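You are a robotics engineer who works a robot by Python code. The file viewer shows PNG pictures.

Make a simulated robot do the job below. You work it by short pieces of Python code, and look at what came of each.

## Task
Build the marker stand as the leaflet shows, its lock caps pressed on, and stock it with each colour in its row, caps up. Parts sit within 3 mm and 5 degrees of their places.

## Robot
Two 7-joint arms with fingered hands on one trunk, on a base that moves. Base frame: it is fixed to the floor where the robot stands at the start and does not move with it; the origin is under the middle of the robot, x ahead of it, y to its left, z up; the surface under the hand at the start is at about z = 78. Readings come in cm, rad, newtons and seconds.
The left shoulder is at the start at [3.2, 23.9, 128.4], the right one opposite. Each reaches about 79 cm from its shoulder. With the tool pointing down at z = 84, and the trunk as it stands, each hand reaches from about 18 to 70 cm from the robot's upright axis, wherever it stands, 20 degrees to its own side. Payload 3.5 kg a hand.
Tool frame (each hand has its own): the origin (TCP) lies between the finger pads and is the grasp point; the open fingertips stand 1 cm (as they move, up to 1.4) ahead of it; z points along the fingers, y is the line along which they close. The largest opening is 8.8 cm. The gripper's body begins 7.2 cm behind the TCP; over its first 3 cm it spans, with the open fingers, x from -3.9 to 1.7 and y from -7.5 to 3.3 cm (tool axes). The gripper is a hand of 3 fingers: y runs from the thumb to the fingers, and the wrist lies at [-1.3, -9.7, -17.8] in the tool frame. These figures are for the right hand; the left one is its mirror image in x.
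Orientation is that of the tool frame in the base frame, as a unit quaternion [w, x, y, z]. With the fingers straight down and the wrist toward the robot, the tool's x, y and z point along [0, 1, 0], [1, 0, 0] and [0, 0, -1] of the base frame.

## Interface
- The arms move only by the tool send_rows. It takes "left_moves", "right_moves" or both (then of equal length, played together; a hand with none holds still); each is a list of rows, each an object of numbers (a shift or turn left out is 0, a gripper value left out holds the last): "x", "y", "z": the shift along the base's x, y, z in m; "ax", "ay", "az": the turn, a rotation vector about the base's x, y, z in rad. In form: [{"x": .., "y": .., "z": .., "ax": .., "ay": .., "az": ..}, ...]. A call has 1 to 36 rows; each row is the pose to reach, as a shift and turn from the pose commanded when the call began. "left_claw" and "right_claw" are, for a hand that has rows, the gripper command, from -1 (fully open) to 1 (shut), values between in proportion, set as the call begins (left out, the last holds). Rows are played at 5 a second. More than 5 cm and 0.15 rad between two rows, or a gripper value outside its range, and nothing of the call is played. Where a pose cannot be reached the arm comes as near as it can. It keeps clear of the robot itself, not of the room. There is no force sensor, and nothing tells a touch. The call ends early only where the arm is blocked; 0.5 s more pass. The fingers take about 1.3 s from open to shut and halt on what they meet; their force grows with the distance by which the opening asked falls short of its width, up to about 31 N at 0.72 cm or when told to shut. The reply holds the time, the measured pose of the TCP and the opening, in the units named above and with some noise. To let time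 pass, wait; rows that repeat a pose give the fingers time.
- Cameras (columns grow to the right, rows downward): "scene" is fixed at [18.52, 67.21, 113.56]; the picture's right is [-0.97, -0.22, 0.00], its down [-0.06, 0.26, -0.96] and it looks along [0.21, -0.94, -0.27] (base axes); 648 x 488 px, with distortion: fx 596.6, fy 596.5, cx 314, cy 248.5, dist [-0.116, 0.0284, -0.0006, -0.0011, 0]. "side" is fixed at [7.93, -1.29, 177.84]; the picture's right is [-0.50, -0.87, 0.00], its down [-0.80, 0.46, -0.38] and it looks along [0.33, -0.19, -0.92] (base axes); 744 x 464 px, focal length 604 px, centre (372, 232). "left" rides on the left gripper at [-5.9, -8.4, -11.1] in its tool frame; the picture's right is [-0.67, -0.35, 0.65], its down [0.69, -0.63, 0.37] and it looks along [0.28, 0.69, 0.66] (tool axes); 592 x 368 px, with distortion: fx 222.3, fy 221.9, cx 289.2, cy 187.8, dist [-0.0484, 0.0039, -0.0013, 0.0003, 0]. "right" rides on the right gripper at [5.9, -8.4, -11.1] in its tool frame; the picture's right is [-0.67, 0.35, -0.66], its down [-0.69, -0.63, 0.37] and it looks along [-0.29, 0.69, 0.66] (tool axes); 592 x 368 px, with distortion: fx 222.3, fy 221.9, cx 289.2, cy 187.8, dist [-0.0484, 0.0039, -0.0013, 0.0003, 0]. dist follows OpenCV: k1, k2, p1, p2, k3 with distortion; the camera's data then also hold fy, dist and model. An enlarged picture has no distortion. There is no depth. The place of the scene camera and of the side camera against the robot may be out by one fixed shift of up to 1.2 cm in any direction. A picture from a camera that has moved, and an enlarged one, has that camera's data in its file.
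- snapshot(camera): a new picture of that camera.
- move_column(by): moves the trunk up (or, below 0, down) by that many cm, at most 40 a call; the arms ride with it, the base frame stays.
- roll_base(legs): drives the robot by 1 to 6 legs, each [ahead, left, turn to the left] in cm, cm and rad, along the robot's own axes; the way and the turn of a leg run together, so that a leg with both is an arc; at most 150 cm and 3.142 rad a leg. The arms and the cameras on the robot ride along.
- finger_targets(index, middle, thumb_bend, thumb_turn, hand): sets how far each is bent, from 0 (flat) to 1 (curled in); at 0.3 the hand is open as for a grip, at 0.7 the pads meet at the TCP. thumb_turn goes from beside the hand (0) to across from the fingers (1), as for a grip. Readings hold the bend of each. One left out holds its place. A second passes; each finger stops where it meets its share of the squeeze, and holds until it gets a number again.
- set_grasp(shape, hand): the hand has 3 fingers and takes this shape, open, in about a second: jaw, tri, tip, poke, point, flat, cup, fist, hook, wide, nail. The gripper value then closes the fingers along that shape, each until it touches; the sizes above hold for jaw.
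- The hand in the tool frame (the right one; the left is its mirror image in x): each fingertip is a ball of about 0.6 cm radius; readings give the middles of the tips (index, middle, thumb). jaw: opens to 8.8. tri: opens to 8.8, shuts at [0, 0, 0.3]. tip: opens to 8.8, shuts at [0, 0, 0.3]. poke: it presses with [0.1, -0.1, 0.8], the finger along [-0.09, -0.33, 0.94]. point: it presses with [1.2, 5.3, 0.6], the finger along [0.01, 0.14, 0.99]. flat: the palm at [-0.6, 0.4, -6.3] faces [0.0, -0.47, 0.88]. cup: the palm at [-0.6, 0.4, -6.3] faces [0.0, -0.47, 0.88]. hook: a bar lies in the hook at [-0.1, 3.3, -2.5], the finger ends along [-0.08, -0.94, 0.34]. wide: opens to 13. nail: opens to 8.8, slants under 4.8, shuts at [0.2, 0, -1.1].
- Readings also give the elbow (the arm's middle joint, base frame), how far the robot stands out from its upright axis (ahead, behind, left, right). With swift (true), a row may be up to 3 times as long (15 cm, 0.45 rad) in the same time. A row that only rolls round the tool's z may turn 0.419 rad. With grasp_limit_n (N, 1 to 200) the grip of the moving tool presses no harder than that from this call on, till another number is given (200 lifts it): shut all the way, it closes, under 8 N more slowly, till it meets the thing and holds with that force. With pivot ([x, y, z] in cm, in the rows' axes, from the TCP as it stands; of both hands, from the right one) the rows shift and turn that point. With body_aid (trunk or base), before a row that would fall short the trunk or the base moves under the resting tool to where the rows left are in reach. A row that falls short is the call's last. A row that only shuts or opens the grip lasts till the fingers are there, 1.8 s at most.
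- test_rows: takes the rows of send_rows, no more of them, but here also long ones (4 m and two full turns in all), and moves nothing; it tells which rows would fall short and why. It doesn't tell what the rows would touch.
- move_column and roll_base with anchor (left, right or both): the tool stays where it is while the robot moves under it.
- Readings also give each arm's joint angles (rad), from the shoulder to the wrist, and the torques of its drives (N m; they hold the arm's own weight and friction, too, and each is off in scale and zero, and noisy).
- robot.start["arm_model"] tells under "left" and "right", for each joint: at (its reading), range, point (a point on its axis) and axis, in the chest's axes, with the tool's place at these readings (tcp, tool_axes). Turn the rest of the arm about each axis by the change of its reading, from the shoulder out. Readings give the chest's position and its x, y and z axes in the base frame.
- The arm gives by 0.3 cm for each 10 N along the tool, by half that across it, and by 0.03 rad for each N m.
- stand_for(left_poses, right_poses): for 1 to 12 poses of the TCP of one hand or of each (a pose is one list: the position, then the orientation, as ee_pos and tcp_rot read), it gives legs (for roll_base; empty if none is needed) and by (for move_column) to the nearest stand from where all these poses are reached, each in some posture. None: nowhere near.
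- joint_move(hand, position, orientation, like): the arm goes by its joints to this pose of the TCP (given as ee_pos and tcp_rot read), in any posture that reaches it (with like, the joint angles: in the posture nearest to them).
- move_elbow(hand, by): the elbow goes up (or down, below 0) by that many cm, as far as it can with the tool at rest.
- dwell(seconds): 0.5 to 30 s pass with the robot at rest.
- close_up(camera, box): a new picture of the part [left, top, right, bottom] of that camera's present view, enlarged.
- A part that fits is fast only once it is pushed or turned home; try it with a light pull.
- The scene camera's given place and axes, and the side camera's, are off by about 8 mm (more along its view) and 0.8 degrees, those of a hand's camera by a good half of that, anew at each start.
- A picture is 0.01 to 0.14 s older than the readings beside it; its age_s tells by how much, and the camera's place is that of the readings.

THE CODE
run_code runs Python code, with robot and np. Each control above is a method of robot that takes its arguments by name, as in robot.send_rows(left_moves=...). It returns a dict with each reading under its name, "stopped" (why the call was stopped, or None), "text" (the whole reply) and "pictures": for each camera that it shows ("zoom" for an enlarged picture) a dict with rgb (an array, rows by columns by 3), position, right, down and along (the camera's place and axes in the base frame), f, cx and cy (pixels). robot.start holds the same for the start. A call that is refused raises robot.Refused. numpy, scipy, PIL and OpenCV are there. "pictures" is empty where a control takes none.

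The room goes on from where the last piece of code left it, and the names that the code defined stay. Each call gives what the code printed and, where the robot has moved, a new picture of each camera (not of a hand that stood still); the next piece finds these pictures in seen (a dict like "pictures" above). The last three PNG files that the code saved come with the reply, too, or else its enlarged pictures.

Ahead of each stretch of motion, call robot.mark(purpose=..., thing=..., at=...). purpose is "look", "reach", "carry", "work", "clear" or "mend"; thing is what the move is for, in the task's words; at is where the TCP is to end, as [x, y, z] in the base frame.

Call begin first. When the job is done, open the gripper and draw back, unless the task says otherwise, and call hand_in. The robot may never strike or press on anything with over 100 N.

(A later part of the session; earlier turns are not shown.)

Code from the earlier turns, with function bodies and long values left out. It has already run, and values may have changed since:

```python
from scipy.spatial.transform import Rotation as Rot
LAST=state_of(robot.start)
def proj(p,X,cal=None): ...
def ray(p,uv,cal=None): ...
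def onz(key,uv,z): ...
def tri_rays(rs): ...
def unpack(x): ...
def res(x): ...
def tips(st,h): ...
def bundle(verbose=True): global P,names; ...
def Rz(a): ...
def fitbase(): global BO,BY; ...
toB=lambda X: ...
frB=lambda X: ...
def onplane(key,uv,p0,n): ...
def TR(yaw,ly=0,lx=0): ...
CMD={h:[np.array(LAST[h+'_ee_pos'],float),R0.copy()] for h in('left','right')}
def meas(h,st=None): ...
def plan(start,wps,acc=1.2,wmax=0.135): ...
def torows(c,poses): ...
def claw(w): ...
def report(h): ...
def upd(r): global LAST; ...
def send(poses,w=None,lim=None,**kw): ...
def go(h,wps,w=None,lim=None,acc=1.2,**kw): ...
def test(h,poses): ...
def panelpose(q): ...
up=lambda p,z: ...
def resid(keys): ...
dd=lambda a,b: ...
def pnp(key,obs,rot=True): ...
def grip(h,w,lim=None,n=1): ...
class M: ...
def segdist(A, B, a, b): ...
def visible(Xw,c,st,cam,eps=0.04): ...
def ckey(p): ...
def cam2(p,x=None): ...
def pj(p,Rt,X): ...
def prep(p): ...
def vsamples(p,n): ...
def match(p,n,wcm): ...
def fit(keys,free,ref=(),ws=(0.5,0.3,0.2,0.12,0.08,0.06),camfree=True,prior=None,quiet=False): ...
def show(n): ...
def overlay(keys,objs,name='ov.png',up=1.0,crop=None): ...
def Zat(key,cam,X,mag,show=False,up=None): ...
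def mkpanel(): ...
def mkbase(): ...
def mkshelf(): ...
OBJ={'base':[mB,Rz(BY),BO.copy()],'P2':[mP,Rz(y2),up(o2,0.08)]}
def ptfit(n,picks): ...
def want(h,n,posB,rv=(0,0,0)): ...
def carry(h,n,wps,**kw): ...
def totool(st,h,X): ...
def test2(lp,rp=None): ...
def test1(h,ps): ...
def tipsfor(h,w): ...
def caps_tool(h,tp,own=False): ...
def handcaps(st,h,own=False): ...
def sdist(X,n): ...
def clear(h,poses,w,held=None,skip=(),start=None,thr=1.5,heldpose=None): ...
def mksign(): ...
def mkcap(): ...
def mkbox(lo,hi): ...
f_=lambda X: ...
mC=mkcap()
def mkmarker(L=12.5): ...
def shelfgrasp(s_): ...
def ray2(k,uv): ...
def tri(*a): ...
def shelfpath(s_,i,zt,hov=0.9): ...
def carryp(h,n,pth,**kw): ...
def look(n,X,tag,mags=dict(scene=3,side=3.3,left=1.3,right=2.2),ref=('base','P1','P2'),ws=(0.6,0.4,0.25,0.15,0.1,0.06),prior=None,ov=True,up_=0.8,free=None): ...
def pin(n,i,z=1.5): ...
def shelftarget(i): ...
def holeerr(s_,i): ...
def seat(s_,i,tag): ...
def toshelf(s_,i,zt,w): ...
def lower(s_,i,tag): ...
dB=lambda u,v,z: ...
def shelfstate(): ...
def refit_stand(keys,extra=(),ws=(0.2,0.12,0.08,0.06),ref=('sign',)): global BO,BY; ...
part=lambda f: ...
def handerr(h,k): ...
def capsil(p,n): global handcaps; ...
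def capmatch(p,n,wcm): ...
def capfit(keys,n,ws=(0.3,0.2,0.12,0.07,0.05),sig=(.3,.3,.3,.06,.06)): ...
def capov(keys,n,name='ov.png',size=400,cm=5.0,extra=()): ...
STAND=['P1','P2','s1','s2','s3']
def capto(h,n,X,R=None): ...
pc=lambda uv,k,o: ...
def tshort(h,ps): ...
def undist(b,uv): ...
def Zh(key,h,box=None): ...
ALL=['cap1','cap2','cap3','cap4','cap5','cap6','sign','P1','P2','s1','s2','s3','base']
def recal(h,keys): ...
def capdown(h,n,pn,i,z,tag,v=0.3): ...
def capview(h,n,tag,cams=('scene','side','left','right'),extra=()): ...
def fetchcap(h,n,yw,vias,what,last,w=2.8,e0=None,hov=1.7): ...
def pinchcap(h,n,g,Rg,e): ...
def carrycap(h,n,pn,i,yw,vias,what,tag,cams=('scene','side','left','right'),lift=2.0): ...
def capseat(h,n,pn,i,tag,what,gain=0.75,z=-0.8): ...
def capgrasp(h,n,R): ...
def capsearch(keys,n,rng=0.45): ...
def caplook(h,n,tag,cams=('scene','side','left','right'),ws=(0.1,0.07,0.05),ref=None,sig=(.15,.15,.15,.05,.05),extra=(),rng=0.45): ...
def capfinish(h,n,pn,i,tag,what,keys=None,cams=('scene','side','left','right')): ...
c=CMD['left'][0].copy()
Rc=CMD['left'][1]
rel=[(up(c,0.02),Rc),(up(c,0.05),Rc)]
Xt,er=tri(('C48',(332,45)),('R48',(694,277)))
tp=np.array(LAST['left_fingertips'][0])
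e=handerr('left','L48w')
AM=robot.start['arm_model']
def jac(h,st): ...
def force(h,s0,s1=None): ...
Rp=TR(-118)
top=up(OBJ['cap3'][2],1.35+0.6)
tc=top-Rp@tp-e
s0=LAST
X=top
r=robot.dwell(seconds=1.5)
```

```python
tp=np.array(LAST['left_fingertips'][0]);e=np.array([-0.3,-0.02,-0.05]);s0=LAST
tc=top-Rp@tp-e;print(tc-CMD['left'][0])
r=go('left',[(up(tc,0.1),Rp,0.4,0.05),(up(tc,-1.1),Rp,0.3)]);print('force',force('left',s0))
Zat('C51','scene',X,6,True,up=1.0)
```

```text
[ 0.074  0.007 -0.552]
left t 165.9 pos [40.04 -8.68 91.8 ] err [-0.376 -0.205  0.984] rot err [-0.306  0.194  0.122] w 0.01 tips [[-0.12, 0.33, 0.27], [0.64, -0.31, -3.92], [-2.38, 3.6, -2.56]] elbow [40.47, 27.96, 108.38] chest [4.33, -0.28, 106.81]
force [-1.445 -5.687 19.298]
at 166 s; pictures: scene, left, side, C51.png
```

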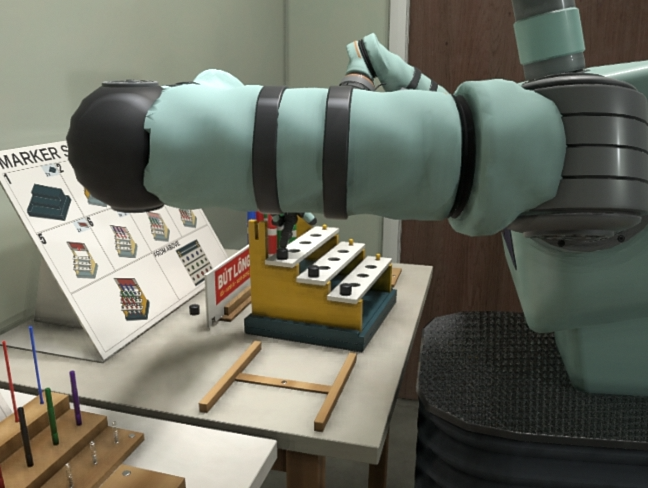

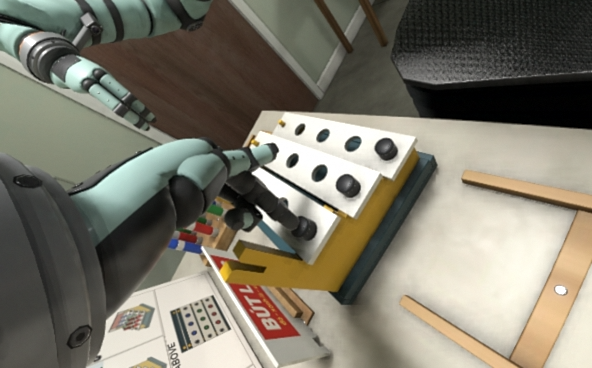

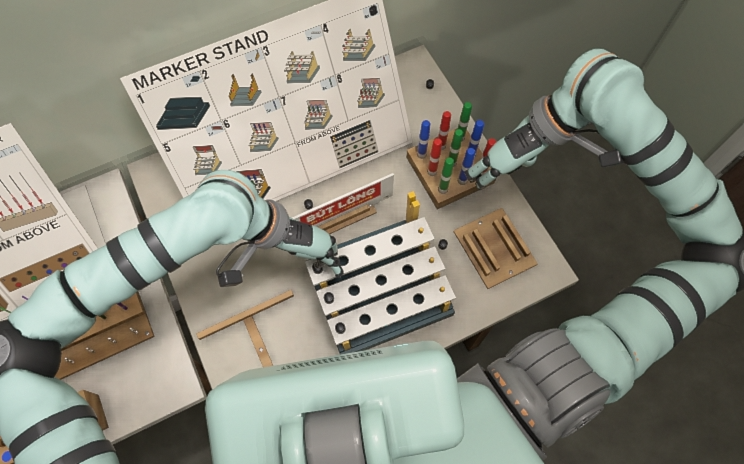

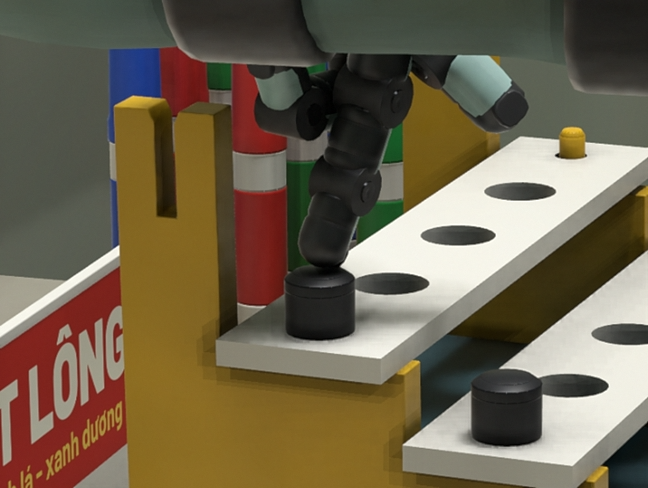

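```python
c=CMD['left'][0].copy()
r=go('left',[(c+dB(-0.05,-0.32,-0.25),Rp,0.25)]);print('force',force('left',s0))
Zat('C52','scene',X,6,True,up=1.0)
```

```text
left t 166.8 pos [39.88 -9.02 91.81] err [-0.442 -0.235  1.244] rot err [-0.306  0.194  0.122] w 0.01 tips [[-0.24, -0.02, 0.25], [0.64, -0.31, -3.92], [-2.38, 3.6, -2.56]] elbow [40.05, 27.63, 108.29] chest [4.29, -0.26, 106.81]
force [-1.516 -5.    21.225]
at 167 s; pictures: scene, side, C52.png
```

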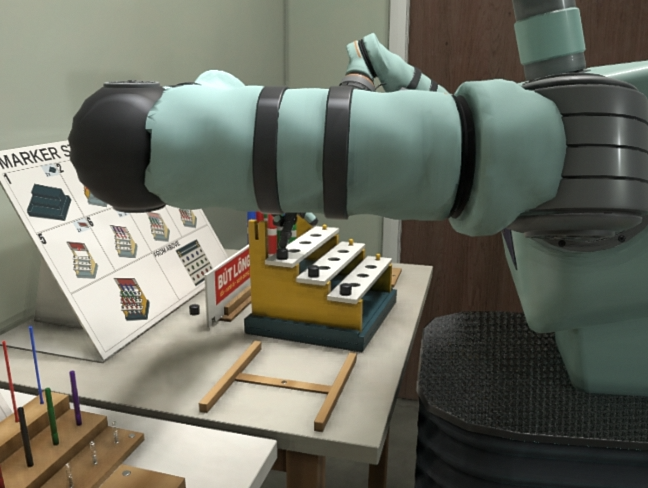

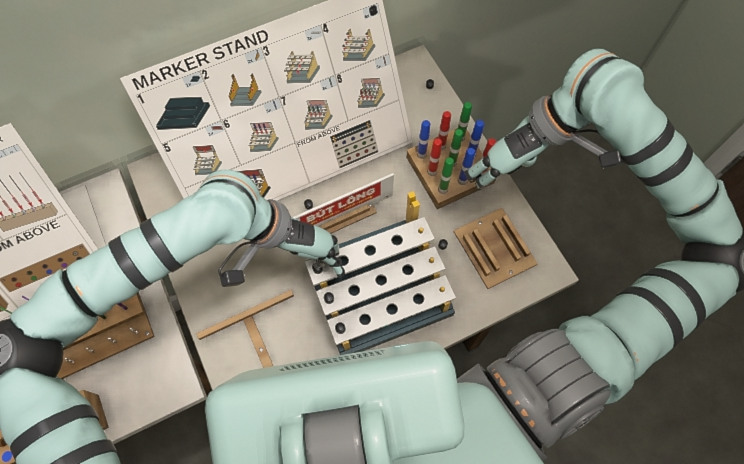

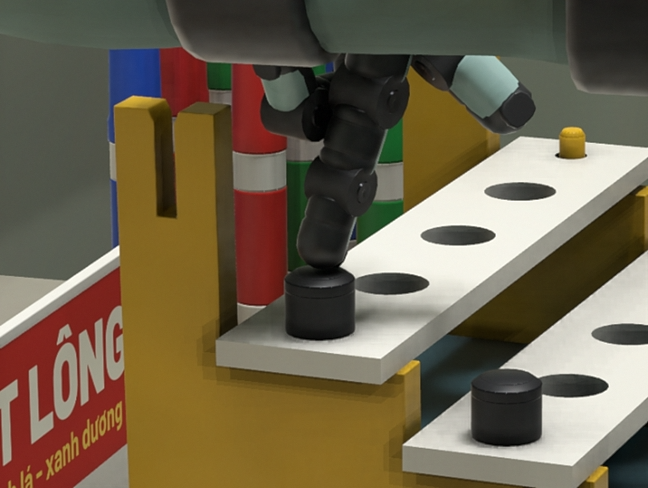

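```python
c=CMD['left'][0].copy();Rq=TR(-112,0,-15);tp=np.array([-0.15,0.2,0.3])
top=up(OBJ['cap2'][2],1.35+0.6);tc=top-Rq@tp-e
robot.mark(purpose='reach',thing='lock caps',at=[float(x) for x in tc])
r=go('left',[(up(c,2.2),None,0.9,0.6),(up(tc,2.6),Rq,1.4,1.2),(up(tc,0.5),Rq,0.8)])
Zat('C53','scene',X,4.5,True,up=1.2);Zat('R53w','right',X,2.2);fit(['R53w'],[],['base','P2'],ws=(0.3,0.15,0.08),quiet=True);Zat('R53','right',top,5,True,up=1.3);Zat('S53','side',X,6)
Zat('C53w','scene',frB([0,0,86]),3);Zat('S53w','side',frB([0,0,86]),3.3)
fit(['C53w','S53w','R53w'],STAND,['base'],ws=(0.25,0.15,0.1,0.06))
for n,i in(('cap1',0),('cap2',1),('cap3',2)):
    capfit(['C53','R53','S53'],n,(0.15,0.1,0.07,0.05),(.15,.15,.15,.1,.1));print((OBJ[n][2]-pin('P1',i))@Rz(BY))
```

```text
left t 169.1 pos [35.57 -8.25 90.34] err [-0.271 -0.099  0.088] rot err [0.15  0.116 0.107] w 0.01 tips [[-0.14, 0.67, 0.36], [0.64, -0.31, -3.92], [-2.38, 3.6, -2.56]] elbow [38.65, 32.8, 103.47] chest [4.37, -0.19, 107.09]
inliers [('C53w', 'P1', 33, 0.94), ('S53w', 'P1', 213, 0.91), ('S53w', 'P2', 219, 0.94), ('S53w', 's1', 363, 0.95), ('S53w', 's2', 421, 0.97), ('S53w', 's3', 442, 0.99), ('R53w', 'P1', 223, 0.88), ('R53w', 'P2', 153, 0.9), ('R53w', 's1', 435, 0.88), ('R53w', 's2', 436, 1.0), ('R53w', 's3', 436, 1.0)]
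 cam right [ 0.09  -0.11   0.083] [-0.02   0.183  0.055]
P1 in stand frame [-0.037  8.358 79.347] rotvec deg [-1.422 -0.166 -0.689]
P2 in stand frame [-0.126 -8.52  79.386] rotvec deg [ 0.058  0.385 -0.058]
s1 in stand frame [ 3.136  0.018 89.047] rotvec deg [-0.035 -0.729  0.157]
s2 in stand frame [-1.354  0.018 87.048] rotvec deg [-0.038 -0.218  0.235]
s3 in stand frame [-5.774  0.001 85.044] rotvec deg [-0.021 -0.518  0.017]
cap1 [('R53', 158, 1.0)] pos [-5.857  8.618 85.702] tilt [ 0.716 -6.45 ]
[-0.05   0.014 -0.745]
cap2 [('R53', 126, 1.0), ('S53', 31, 0.81)] pos [-1.337  8.594 87.698] tilt [-0.212 -4.956]
[-0.025 -0.006 -0.763]
cap3 [('R53', 130, 0.99)] pos [ 3.184  8.637 89.691] tilt [-0.976 -6.74 ]
[ 0.002  0.041 -0.792]
at 169 s; pictures: scene, left, side, C53.png, R53.png
```

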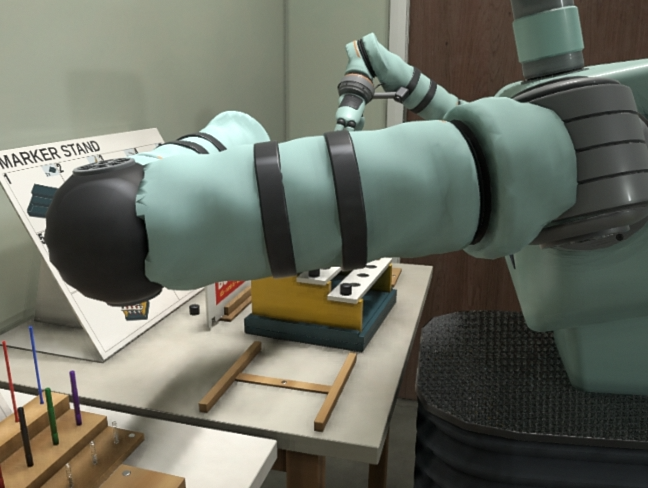

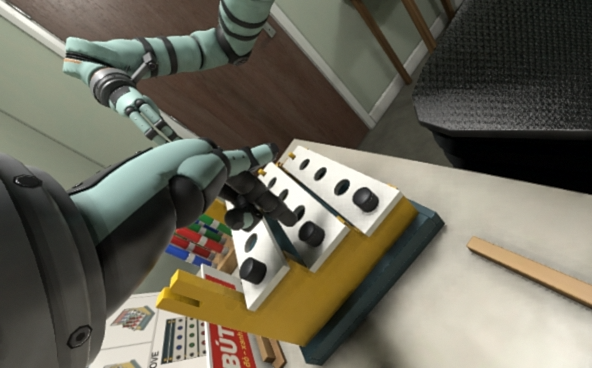

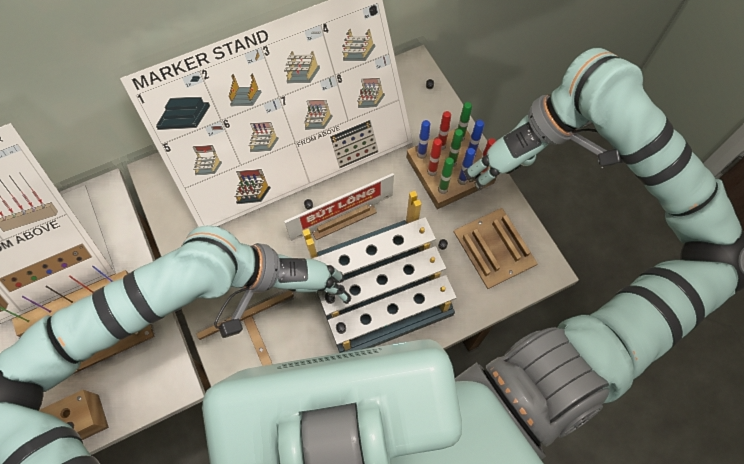

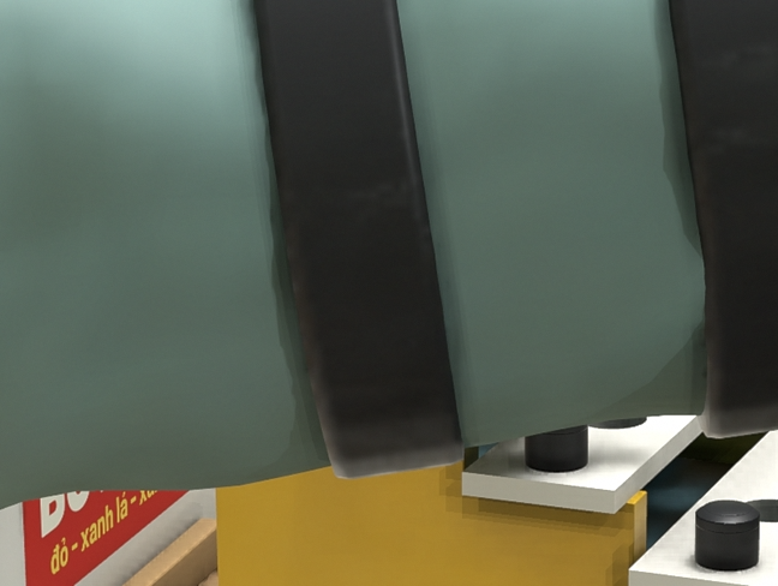

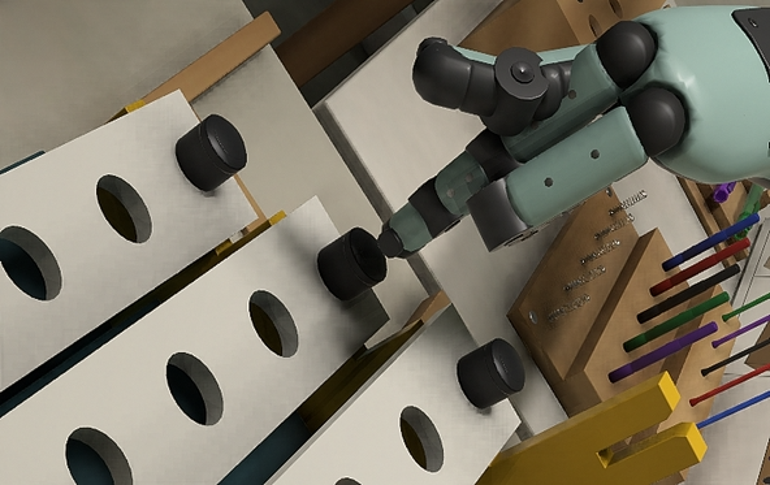

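```python
def setB(n,pos,rv=(0,0,0)): OBJ[n]=[OBJ[n][0],Rz(BY)@Rot.from_rotvec(np.radians(rv)).as_matrix(),frB(pos)]
setB('P1',(-0.05,8.523,79.212),(-0.033,0.037,0.231));setB('P2',(-0.048,-8.52,79.274),(-0.134,0.126,-0.007))
setB('s2',(-1.393,0.025,86.891),(-.17,-.4,0));setB('s3',(-5.735,-0.029,84.884),(-.16,-.5,0.05));setB('s1',(3.159,0.013,88.891),(-.2,-.3,.2))
for n,i in(('cap1',0),('cap2',1),('cap3',2)): OBJ[n]=[mC,np.eye(3),pin('P1',i,1.5-0.825)+dB(0,0.025,0)]
tp=np.array([-0.14,0.6,0.36]);s0=LAST
tc=up(OBJ['cap2'][2],1.95)-Rq@tp-e
robot.mark(purpose='work',thing='lock caps',at=[float(x) for x in up(tc,-1.0)])
r=go('left',[(up(tc,0.2),Rq,0.4,0.05),(up(tc,-1.35),Rq,0.35)]);print('force',force('left',s0))
Zat('R54','right',top,3.2,True,up=1.3)
```

```text
left t 170.8 pos [35.7  -7.75 89.71] err [-0.287  0.03   1.36 ] rot err [-0.609  0.379  0.112] w 0.01 tips [[-0.1, 0.52, 0.43], [0.64, -0.31, -3.92], [-2.38, 3.6, -2.56]] elbow [38.37, 33.31, 102.6] chest [4.18, -0.05, 107.11]
force [ 0.963 -0.531 27.396]
at 171 s; pictures: scene, left, side, R54.png
```

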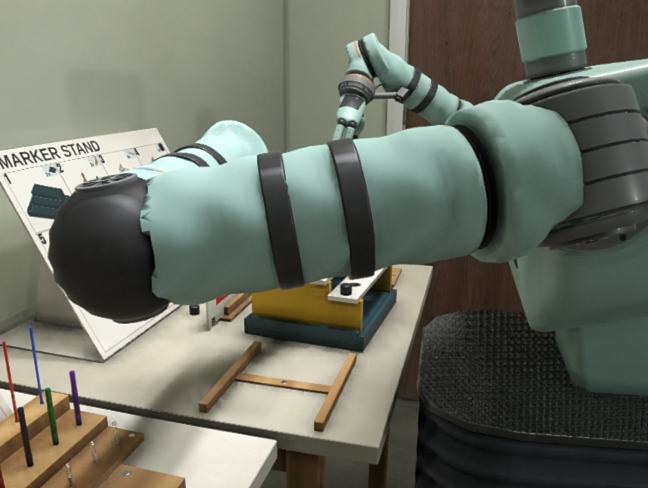

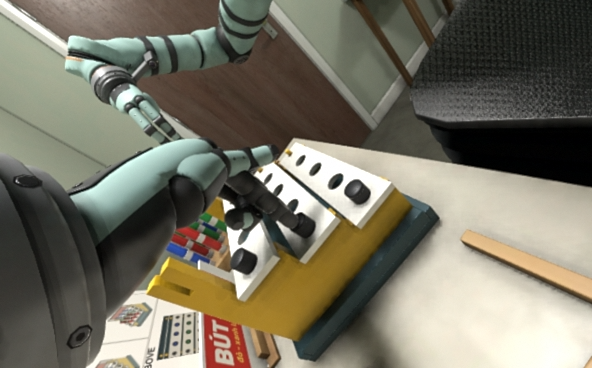

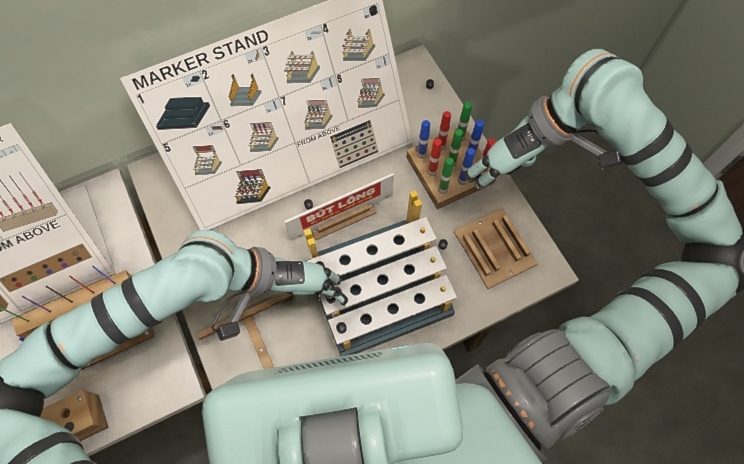

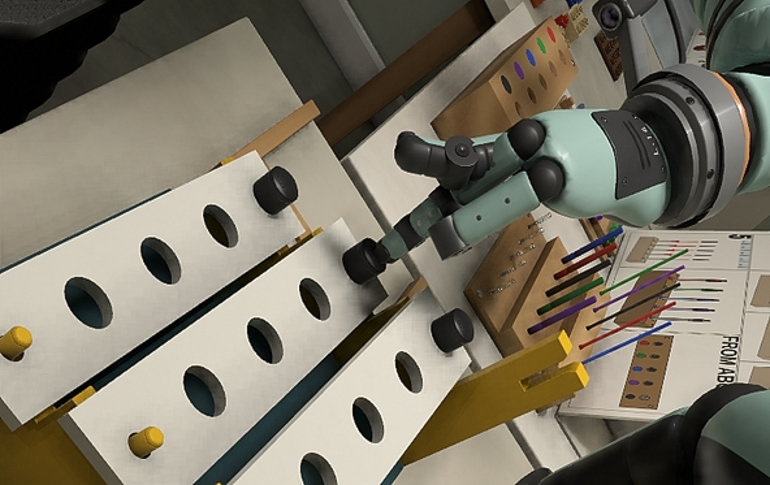

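```python
c=CMD['left'][0].copy();tc=up(OBJ['cap1'][2],1.95)-Rq@tp-e
pth=plan(CMD['left'],[(up(c,2.4),None,0.9,0.6),(up(tc,2.4),Rq,1.4,1.2),(up(tc,0.3),Rq,0.8,0.05),(up(tc,-1.35),Rq,0.35)]);assert tshort('left',pth)
robot.mark(purpose='work',thing='lock caps',at=[float(x) for x in up(tc,-1.0)])
r=send({'left':pth});print('force',force('left',s0))
Zat('R55','right',top,3.2,True,up=1.0)
LW=(np.array([37,3,103.]),TR(-95))
c=CMD['left'][0].copy();pth=plan(CMD['left'],[(up(c,4),None,1.0,2.0),(LW[0],LW[1],3.0)]);assert tshort('left',pth)
robot.mark(purpose='clear',thing='lock caps',at=[float(x) for x in LW[0]])
r=send({'left':pth})
def standlook(tag,parts=None,caps=(),cams=dict(scene=3,side=3.3,left=2.0,right=2.0),ws=(0.25,0.15,0.1,0.06)):
    X=frB([0,0,86.5]);ks=[]
    for c,m in cams.items(): Zat(tag+c,c,X,m);ks.append(tag+c)
    fit(ks,parts or STAND,['base'],ws=ws);return ks
ks=standlook('a56');overlay([ks[0],ks[2]],STAND,up=1)
X=pin('P1',1);Zat('C56','scene',X,4.5);Zat('S56','side',X,6);Zat('R56','right',X,5);Zat('L56','left',X,4)
for n,i in(('cap1',0),('cap2',1),('cap3',2)):
    capfit(['C56','R56','S56','L56'],n,(0.15,0.1,0.07,0.05),(.15,.15,.15,.1,.1));print((OBJ[n][2]-pin('P1',i))@Rz(BY))
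```

```text
every row is in reac
left t 174.2 pos [31.3  -7.19 87.66] err [-0.227 -0.019  1.307] rot err [-0.607  0.393  0.224] w 0.01 tips [[-0.1, 0.52, 0.43], [0.64, -0.31, -3.92], [-2.38, 3.6, -2.56]] elbow [37.76, 34.39, 101.88] chest [4.11, -0.16, 107.28]
force [-0.139 -0.404 29.907]
every row is in reac
left t 177.2 pos [ 36.83   2.97 103.13] err [-0.17 -0.03  0.13] rot err [ 0.119  0.109 -0.044] w 0.01 tips [[-0.1, 0.52, 0.43], [0.64, -0.31, -3.92], [-2.38, 3.6, -2.56]] elbow [33.46, 40.66, 117.46] chest [4.47, -0.08, 107.2]
inliers [('a56scene', 'P1', 261, 0.89), ('a56scene', 'P2', 261, 0.97), ('a56scene', 's1', 426, 0.98), ('a56scene', 's2', 424, 0.99), ('a56scene', 's3', 426, 0.99), ('a56side', 'P1', 230, 0.89), ('a56side', 'P2', 235, 0.94), ('a56side', 's1', 440, 0.94), ('a56side', 's2', 441, 0.93), ('a56side', 's3', 436, 0.93), ('a56left', 'P1', 157, 0.89), ('a56left', 'P2', 211, 0.83), ('a56left', 's1', 312, 0.91), ('a56left', 's2', 442, 0.93), ('a56left', 's3', 442, 0.97), ('a56right', 'P1', 227, 0.87), ('a56right', 'P2', 234, 0.9), ('a56right', 's1', 435, 0.84), ('a56right', 's2', 435, 1.0), ('a56right', 's3', 436, 1.0)]
 cam right [ 0.225  0.063 -0.044] [-0.087  0.133  0.085]
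 cam left [ 0.148 -0.079 -0.098] [ 0.123  0.026 -0.059]
P1 in stand frame [-0.04   8.491 79.22 ] rotvec deg [0.007 0.091 0.11 ]
P2 in stand frame [-0.038 -8.581 79.269] rotvec deg [-0.2    0.078  0.029]
s1 in stand frame [ 3.182 -0.061 88.891] rotvec deg [-0.192 -0.583  0.076]
s2 in stand frame [-1.301 -0.048 86.889] rotvec deg [-0.214 -0.677  0.138]
s3 in stand frame [-5.731 -0.022 84.88 ] rotvec deg [-0.197 -0.779 -0.038]
cap1 [('C56', 119, 0.92), ('R56', 160, 0.86), ('S56', 120, 1.0), ('L56', 146, 1.0)] pos [-5.78   8.489 85.516] tilt [-0.089 -0.216]
[-0.001  0.01  -0.833]
cap2 [('C56', 138, 0.82), ('R56', 164, 0.85), ('S56', 123, 1.0), ('L56', 149, 1.0)] pos [-1.278  8.471 87.508] tilt [-0.06  0.13]
[-0.003 -0.017 -0.834]
cap3 [('C56', 133, 0.77), ('R56', 166, 0.72), ('S56', 126, 1.0), ('L56', 152, 1.0)] pos [ 3.237  8.485 89.531] tilt [-0.153  0.565]
[ 0.009 -0.011 -0.813]
at 177 s; pictures: scene, left, side, R55.png, ov.png
```

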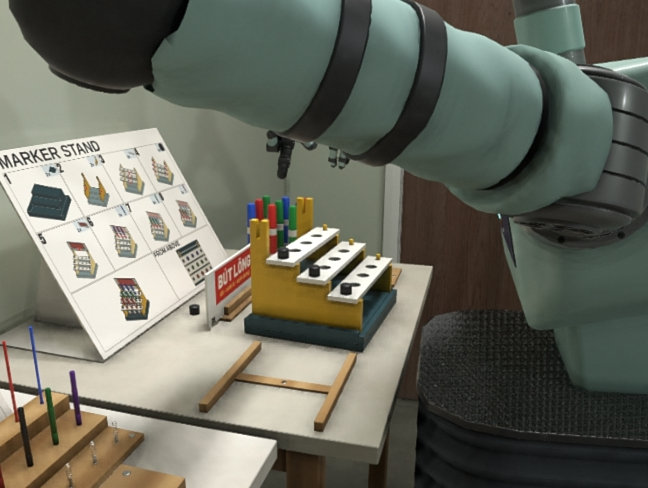

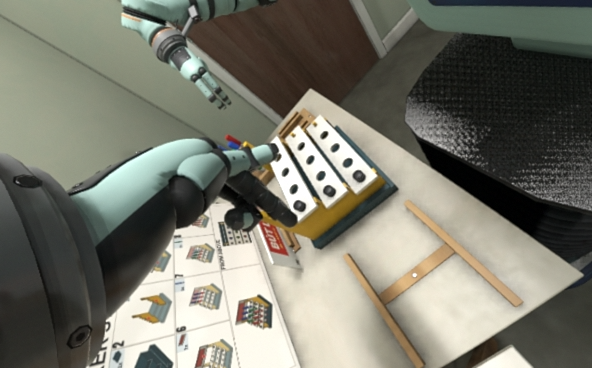

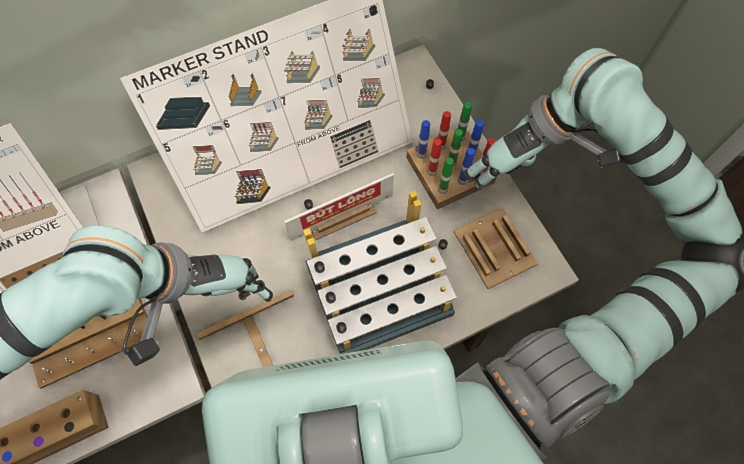

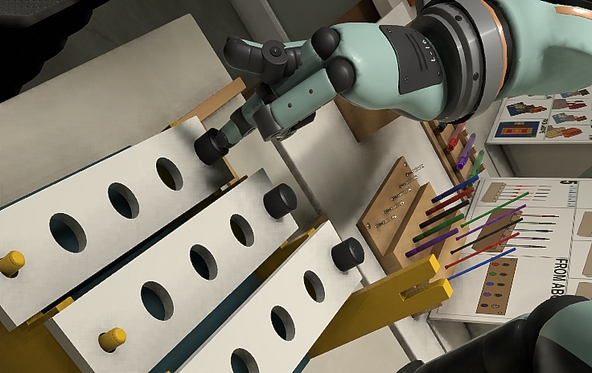

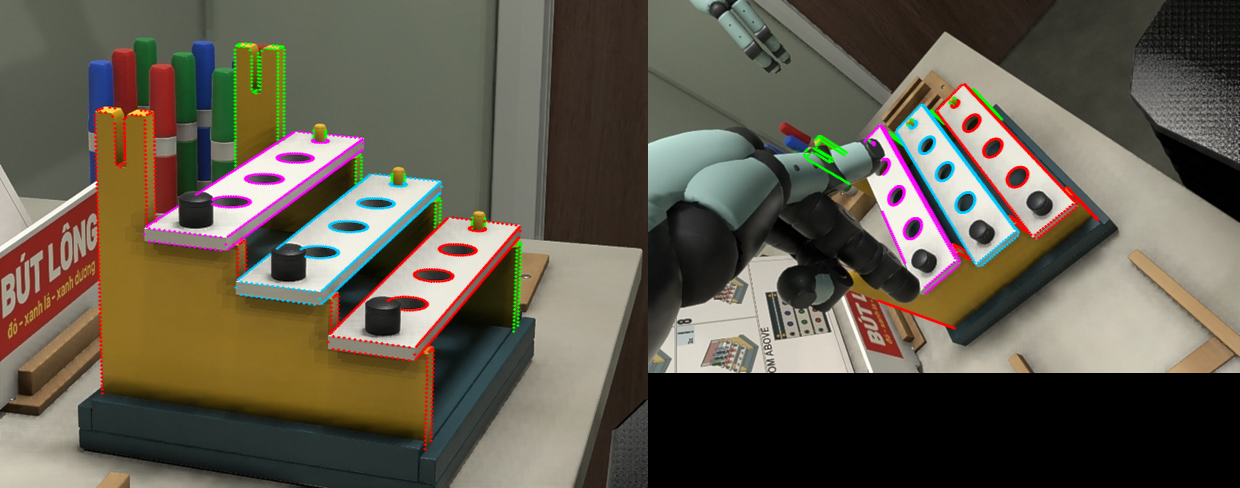

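```python
Rg=TR(-100);g=capgrasp('left','cap3',Rg)+[0,0,0.03];e=np.array([-0.27,-0.03,-0.03])
robot.mark(purpose='reach',thing='lock cap',at=[float(x) for x in g])
r=robot.set_grasp(shape='jaw',hand='left');upd(r);print(LAST['left_fingertips'],LAST['left_bend'])
pth=plan(CMD['left'],[(up(g-e,6.0)+dB(-0.5,0.3,0),Rg,2.6,2.5),(up(g-e,1.8),Rg,1.4)])
clear('left',pth,3.0);assert tshort('left',pth)
r=send({'left':pth},{'left':3.0})
Zh('Hf','left');fit(['Hf'],[],ALL,ws=(0.4,0.2,0.12,0.08,0.06));e=handerr('left','Hf');print(LAST['left_bend'])
Zat('C57','scene',g,6,True,up=1)
```

```text
[[0.08, 4.46, 0.39], [1.05, 4.45, 0.4], [-2.11, 3.92, -2.83]] [0.33, 0.36, 0.0, 0.0]
rows 10 clearances {('hand', 'P1'): (1.28, 9, 'seg5'), ('hand', 'cap3'): (1.3, 9, 'seg0')}
every row is in reac
left t 181.0 pos [39.82 -9.   92.68] err [-0.208 -0.05   0.159] rot err [ 0.134  0.218 -0.098] w 1.69 tips [[0.14, 4.18, 0.11], [1.04, 2.22, 0.35], [-0.12, 3.67, -3.08]] elbow [40.34, 29.28, 111.12] chest [4.65, -0.22, 106.94]
inliers []
 cam left [ 0.246 -0.133 -0.023] [ 0.094  0.172 -0.014]
hand error [-0.138 -0.033  0.023] reading error [-0.208 -0.05   0.159]
[0.38, 0.55, 1.0, 0.0]
at 183 s; pictures: scene, left, side, C57.png
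```

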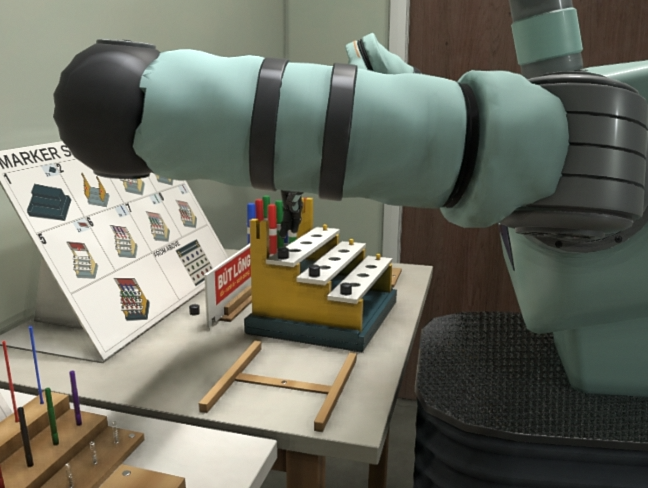

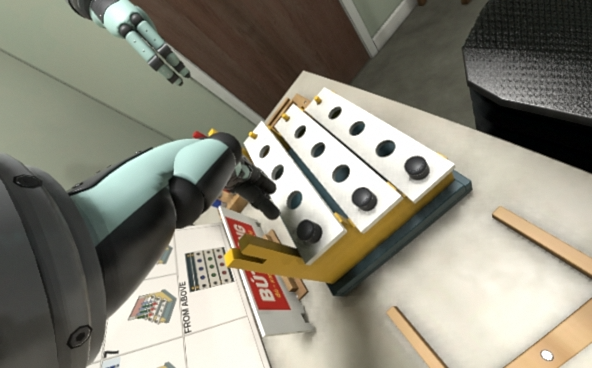

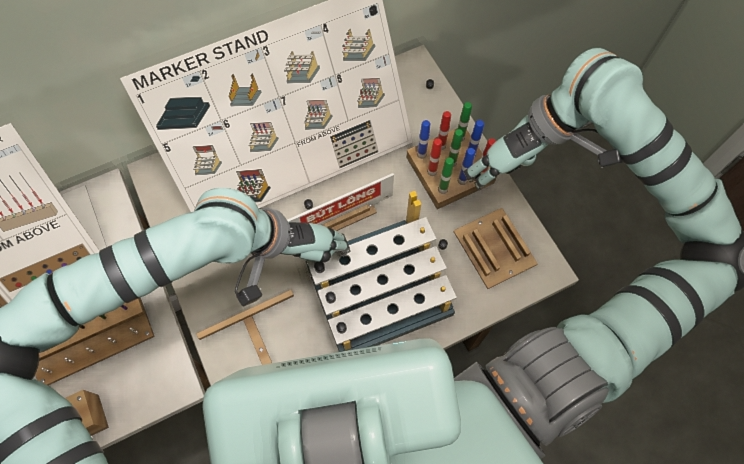

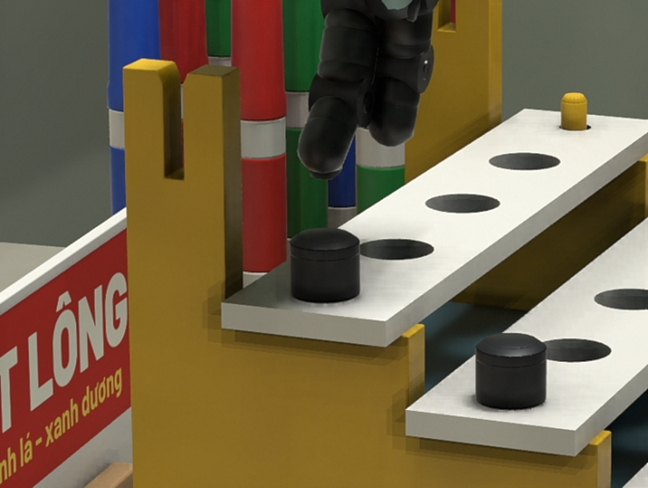

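```python
import os
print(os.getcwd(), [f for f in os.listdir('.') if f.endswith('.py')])
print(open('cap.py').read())
print({k:v for k,v in LAST.items() if k not in ('pictures','text')} if isinstance(LAST,dict) else type(LAST))
from PIL import Image
Image.fromarray(seen['scene']['rgb']).save('a.png')
```

```text
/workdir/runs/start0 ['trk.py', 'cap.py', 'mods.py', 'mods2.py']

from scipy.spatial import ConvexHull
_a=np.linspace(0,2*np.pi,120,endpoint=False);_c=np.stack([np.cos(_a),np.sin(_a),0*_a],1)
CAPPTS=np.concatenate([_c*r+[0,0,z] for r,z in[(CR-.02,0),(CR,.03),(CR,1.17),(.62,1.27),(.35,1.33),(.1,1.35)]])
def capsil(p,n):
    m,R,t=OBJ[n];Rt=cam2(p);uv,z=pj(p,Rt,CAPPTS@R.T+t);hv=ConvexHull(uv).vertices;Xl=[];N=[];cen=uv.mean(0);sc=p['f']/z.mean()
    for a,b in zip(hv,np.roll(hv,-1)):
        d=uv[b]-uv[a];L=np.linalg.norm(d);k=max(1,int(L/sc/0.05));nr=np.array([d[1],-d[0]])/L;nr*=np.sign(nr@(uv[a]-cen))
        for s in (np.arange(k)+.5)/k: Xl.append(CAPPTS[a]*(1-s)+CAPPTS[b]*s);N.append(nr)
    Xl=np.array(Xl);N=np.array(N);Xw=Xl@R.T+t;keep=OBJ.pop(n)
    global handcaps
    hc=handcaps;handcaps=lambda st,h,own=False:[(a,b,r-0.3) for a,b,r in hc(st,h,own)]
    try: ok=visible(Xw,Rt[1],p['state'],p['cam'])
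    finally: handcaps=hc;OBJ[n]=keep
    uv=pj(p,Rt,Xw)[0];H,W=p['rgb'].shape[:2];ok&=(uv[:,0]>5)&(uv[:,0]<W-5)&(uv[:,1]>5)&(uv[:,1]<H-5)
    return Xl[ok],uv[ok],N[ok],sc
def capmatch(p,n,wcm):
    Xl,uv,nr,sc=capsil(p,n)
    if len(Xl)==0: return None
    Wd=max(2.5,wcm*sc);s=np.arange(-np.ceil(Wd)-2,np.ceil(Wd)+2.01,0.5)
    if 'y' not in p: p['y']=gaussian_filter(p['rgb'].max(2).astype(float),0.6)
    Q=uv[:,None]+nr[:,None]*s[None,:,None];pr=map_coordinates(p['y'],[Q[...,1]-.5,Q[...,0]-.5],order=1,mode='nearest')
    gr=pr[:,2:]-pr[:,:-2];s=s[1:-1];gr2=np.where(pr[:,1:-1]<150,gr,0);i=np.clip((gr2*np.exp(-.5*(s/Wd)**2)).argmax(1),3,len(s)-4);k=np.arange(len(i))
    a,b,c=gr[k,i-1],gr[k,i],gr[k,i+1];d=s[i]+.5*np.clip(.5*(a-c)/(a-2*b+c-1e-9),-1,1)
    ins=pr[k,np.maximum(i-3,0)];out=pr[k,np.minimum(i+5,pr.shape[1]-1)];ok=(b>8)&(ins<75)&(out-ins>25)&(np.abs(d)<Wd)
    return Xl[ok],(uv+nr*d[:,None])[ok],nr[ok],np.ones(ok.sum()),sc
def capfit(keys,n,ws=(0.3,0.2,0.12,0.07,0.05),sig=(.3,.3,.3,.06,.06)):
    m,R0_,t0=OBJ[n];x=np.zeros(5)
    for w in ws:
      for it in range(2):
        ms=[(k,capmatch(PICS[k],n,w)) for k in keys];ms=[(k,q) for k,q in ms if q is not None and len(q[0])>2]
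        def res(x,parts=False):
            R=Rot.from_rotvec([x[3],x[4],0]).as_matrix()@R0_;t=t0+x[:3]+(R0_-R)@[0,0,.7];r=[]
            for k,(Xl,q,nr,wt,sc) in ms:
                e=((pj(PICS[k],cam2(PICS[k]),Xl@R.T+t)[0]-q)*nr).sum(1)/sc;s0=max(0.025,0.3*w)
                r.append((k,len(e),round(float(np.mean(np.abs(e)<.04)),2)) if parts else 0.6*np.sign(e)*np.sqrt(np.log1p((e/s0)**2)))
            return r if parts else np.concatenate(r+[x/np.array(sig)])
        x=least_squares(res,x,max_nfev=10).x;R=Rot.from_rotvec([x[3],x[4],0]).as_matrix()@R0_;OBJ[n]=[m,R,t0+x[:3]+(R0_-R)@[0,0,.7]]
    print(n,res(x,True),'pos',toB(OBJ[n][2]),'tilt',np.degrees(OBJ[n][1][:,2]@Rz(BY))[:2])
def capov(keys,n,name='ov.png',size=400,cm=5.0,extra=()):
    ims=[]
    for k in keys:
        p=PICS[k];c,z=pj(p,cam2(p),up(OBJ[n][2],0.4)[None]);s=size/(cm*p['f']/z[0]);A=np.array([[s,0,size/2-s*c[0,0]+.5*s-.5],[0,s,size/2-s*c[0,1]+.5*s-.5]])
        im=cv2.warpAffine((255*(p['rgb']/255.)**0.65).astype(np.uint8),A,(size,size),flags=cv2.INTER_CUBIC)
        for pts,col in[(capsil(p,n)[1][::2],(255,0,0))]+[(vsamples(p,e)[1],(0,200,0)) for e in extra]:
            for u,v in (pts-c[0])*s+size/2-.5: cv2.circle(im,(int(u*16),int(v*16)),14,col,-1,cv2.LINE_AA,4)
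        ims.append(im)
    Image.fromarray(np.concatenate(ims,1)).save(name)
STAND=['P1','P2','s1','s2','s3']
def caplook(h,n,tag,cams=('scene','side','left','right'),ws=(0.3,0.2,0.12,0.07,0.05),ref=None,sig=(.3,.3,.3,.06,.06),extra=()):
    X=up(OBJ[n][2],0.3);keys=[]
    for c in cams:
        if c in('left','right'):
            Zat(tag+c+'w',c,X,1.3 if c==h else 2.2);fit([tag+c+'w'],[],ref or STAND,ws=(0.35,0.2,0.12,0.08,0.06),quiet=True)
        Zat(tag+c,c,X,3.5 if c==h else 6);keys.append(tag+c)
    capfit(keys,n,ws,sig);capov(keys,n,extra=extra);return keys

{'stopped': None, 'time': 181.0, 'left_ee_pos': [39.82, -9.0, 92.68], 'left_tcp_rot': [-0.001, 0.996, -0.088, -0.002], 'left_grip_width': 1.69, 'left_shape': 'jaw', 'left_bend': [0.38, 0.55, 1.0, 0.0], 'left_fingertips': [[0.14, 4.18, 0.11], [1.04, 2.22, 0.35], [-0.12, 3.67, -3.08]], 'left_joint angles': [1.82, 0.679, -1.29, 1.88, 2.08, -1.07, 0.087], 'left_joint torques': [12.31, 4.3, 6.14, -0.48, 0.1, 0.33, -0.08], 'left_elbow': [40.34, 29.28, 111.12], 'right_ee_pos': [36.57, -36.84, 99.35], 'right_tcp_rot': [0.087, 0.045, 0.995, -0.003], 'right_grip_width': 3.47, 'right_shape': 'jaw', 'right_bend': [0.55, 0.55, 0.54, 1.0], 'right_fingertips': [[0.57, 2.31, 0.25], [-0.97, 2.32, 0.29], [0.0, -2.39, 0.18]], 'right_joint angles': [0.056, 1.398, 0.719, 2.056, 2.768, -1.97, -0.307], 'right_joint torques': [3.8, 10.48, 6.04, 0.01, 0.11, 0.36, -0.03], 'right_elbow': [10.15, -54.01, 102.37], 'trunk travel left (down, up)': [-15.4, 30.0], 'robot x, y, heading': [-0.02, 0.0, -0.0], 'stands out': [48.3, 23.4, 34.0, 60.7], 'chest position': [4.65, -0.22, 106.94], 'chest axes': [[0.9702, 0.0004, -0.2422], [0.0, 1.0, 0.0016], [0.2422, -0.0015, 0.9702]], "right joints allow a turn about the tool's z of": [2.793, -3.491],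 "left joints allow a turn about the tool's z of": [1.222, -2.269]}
at 183 s; pictures: a.png
```

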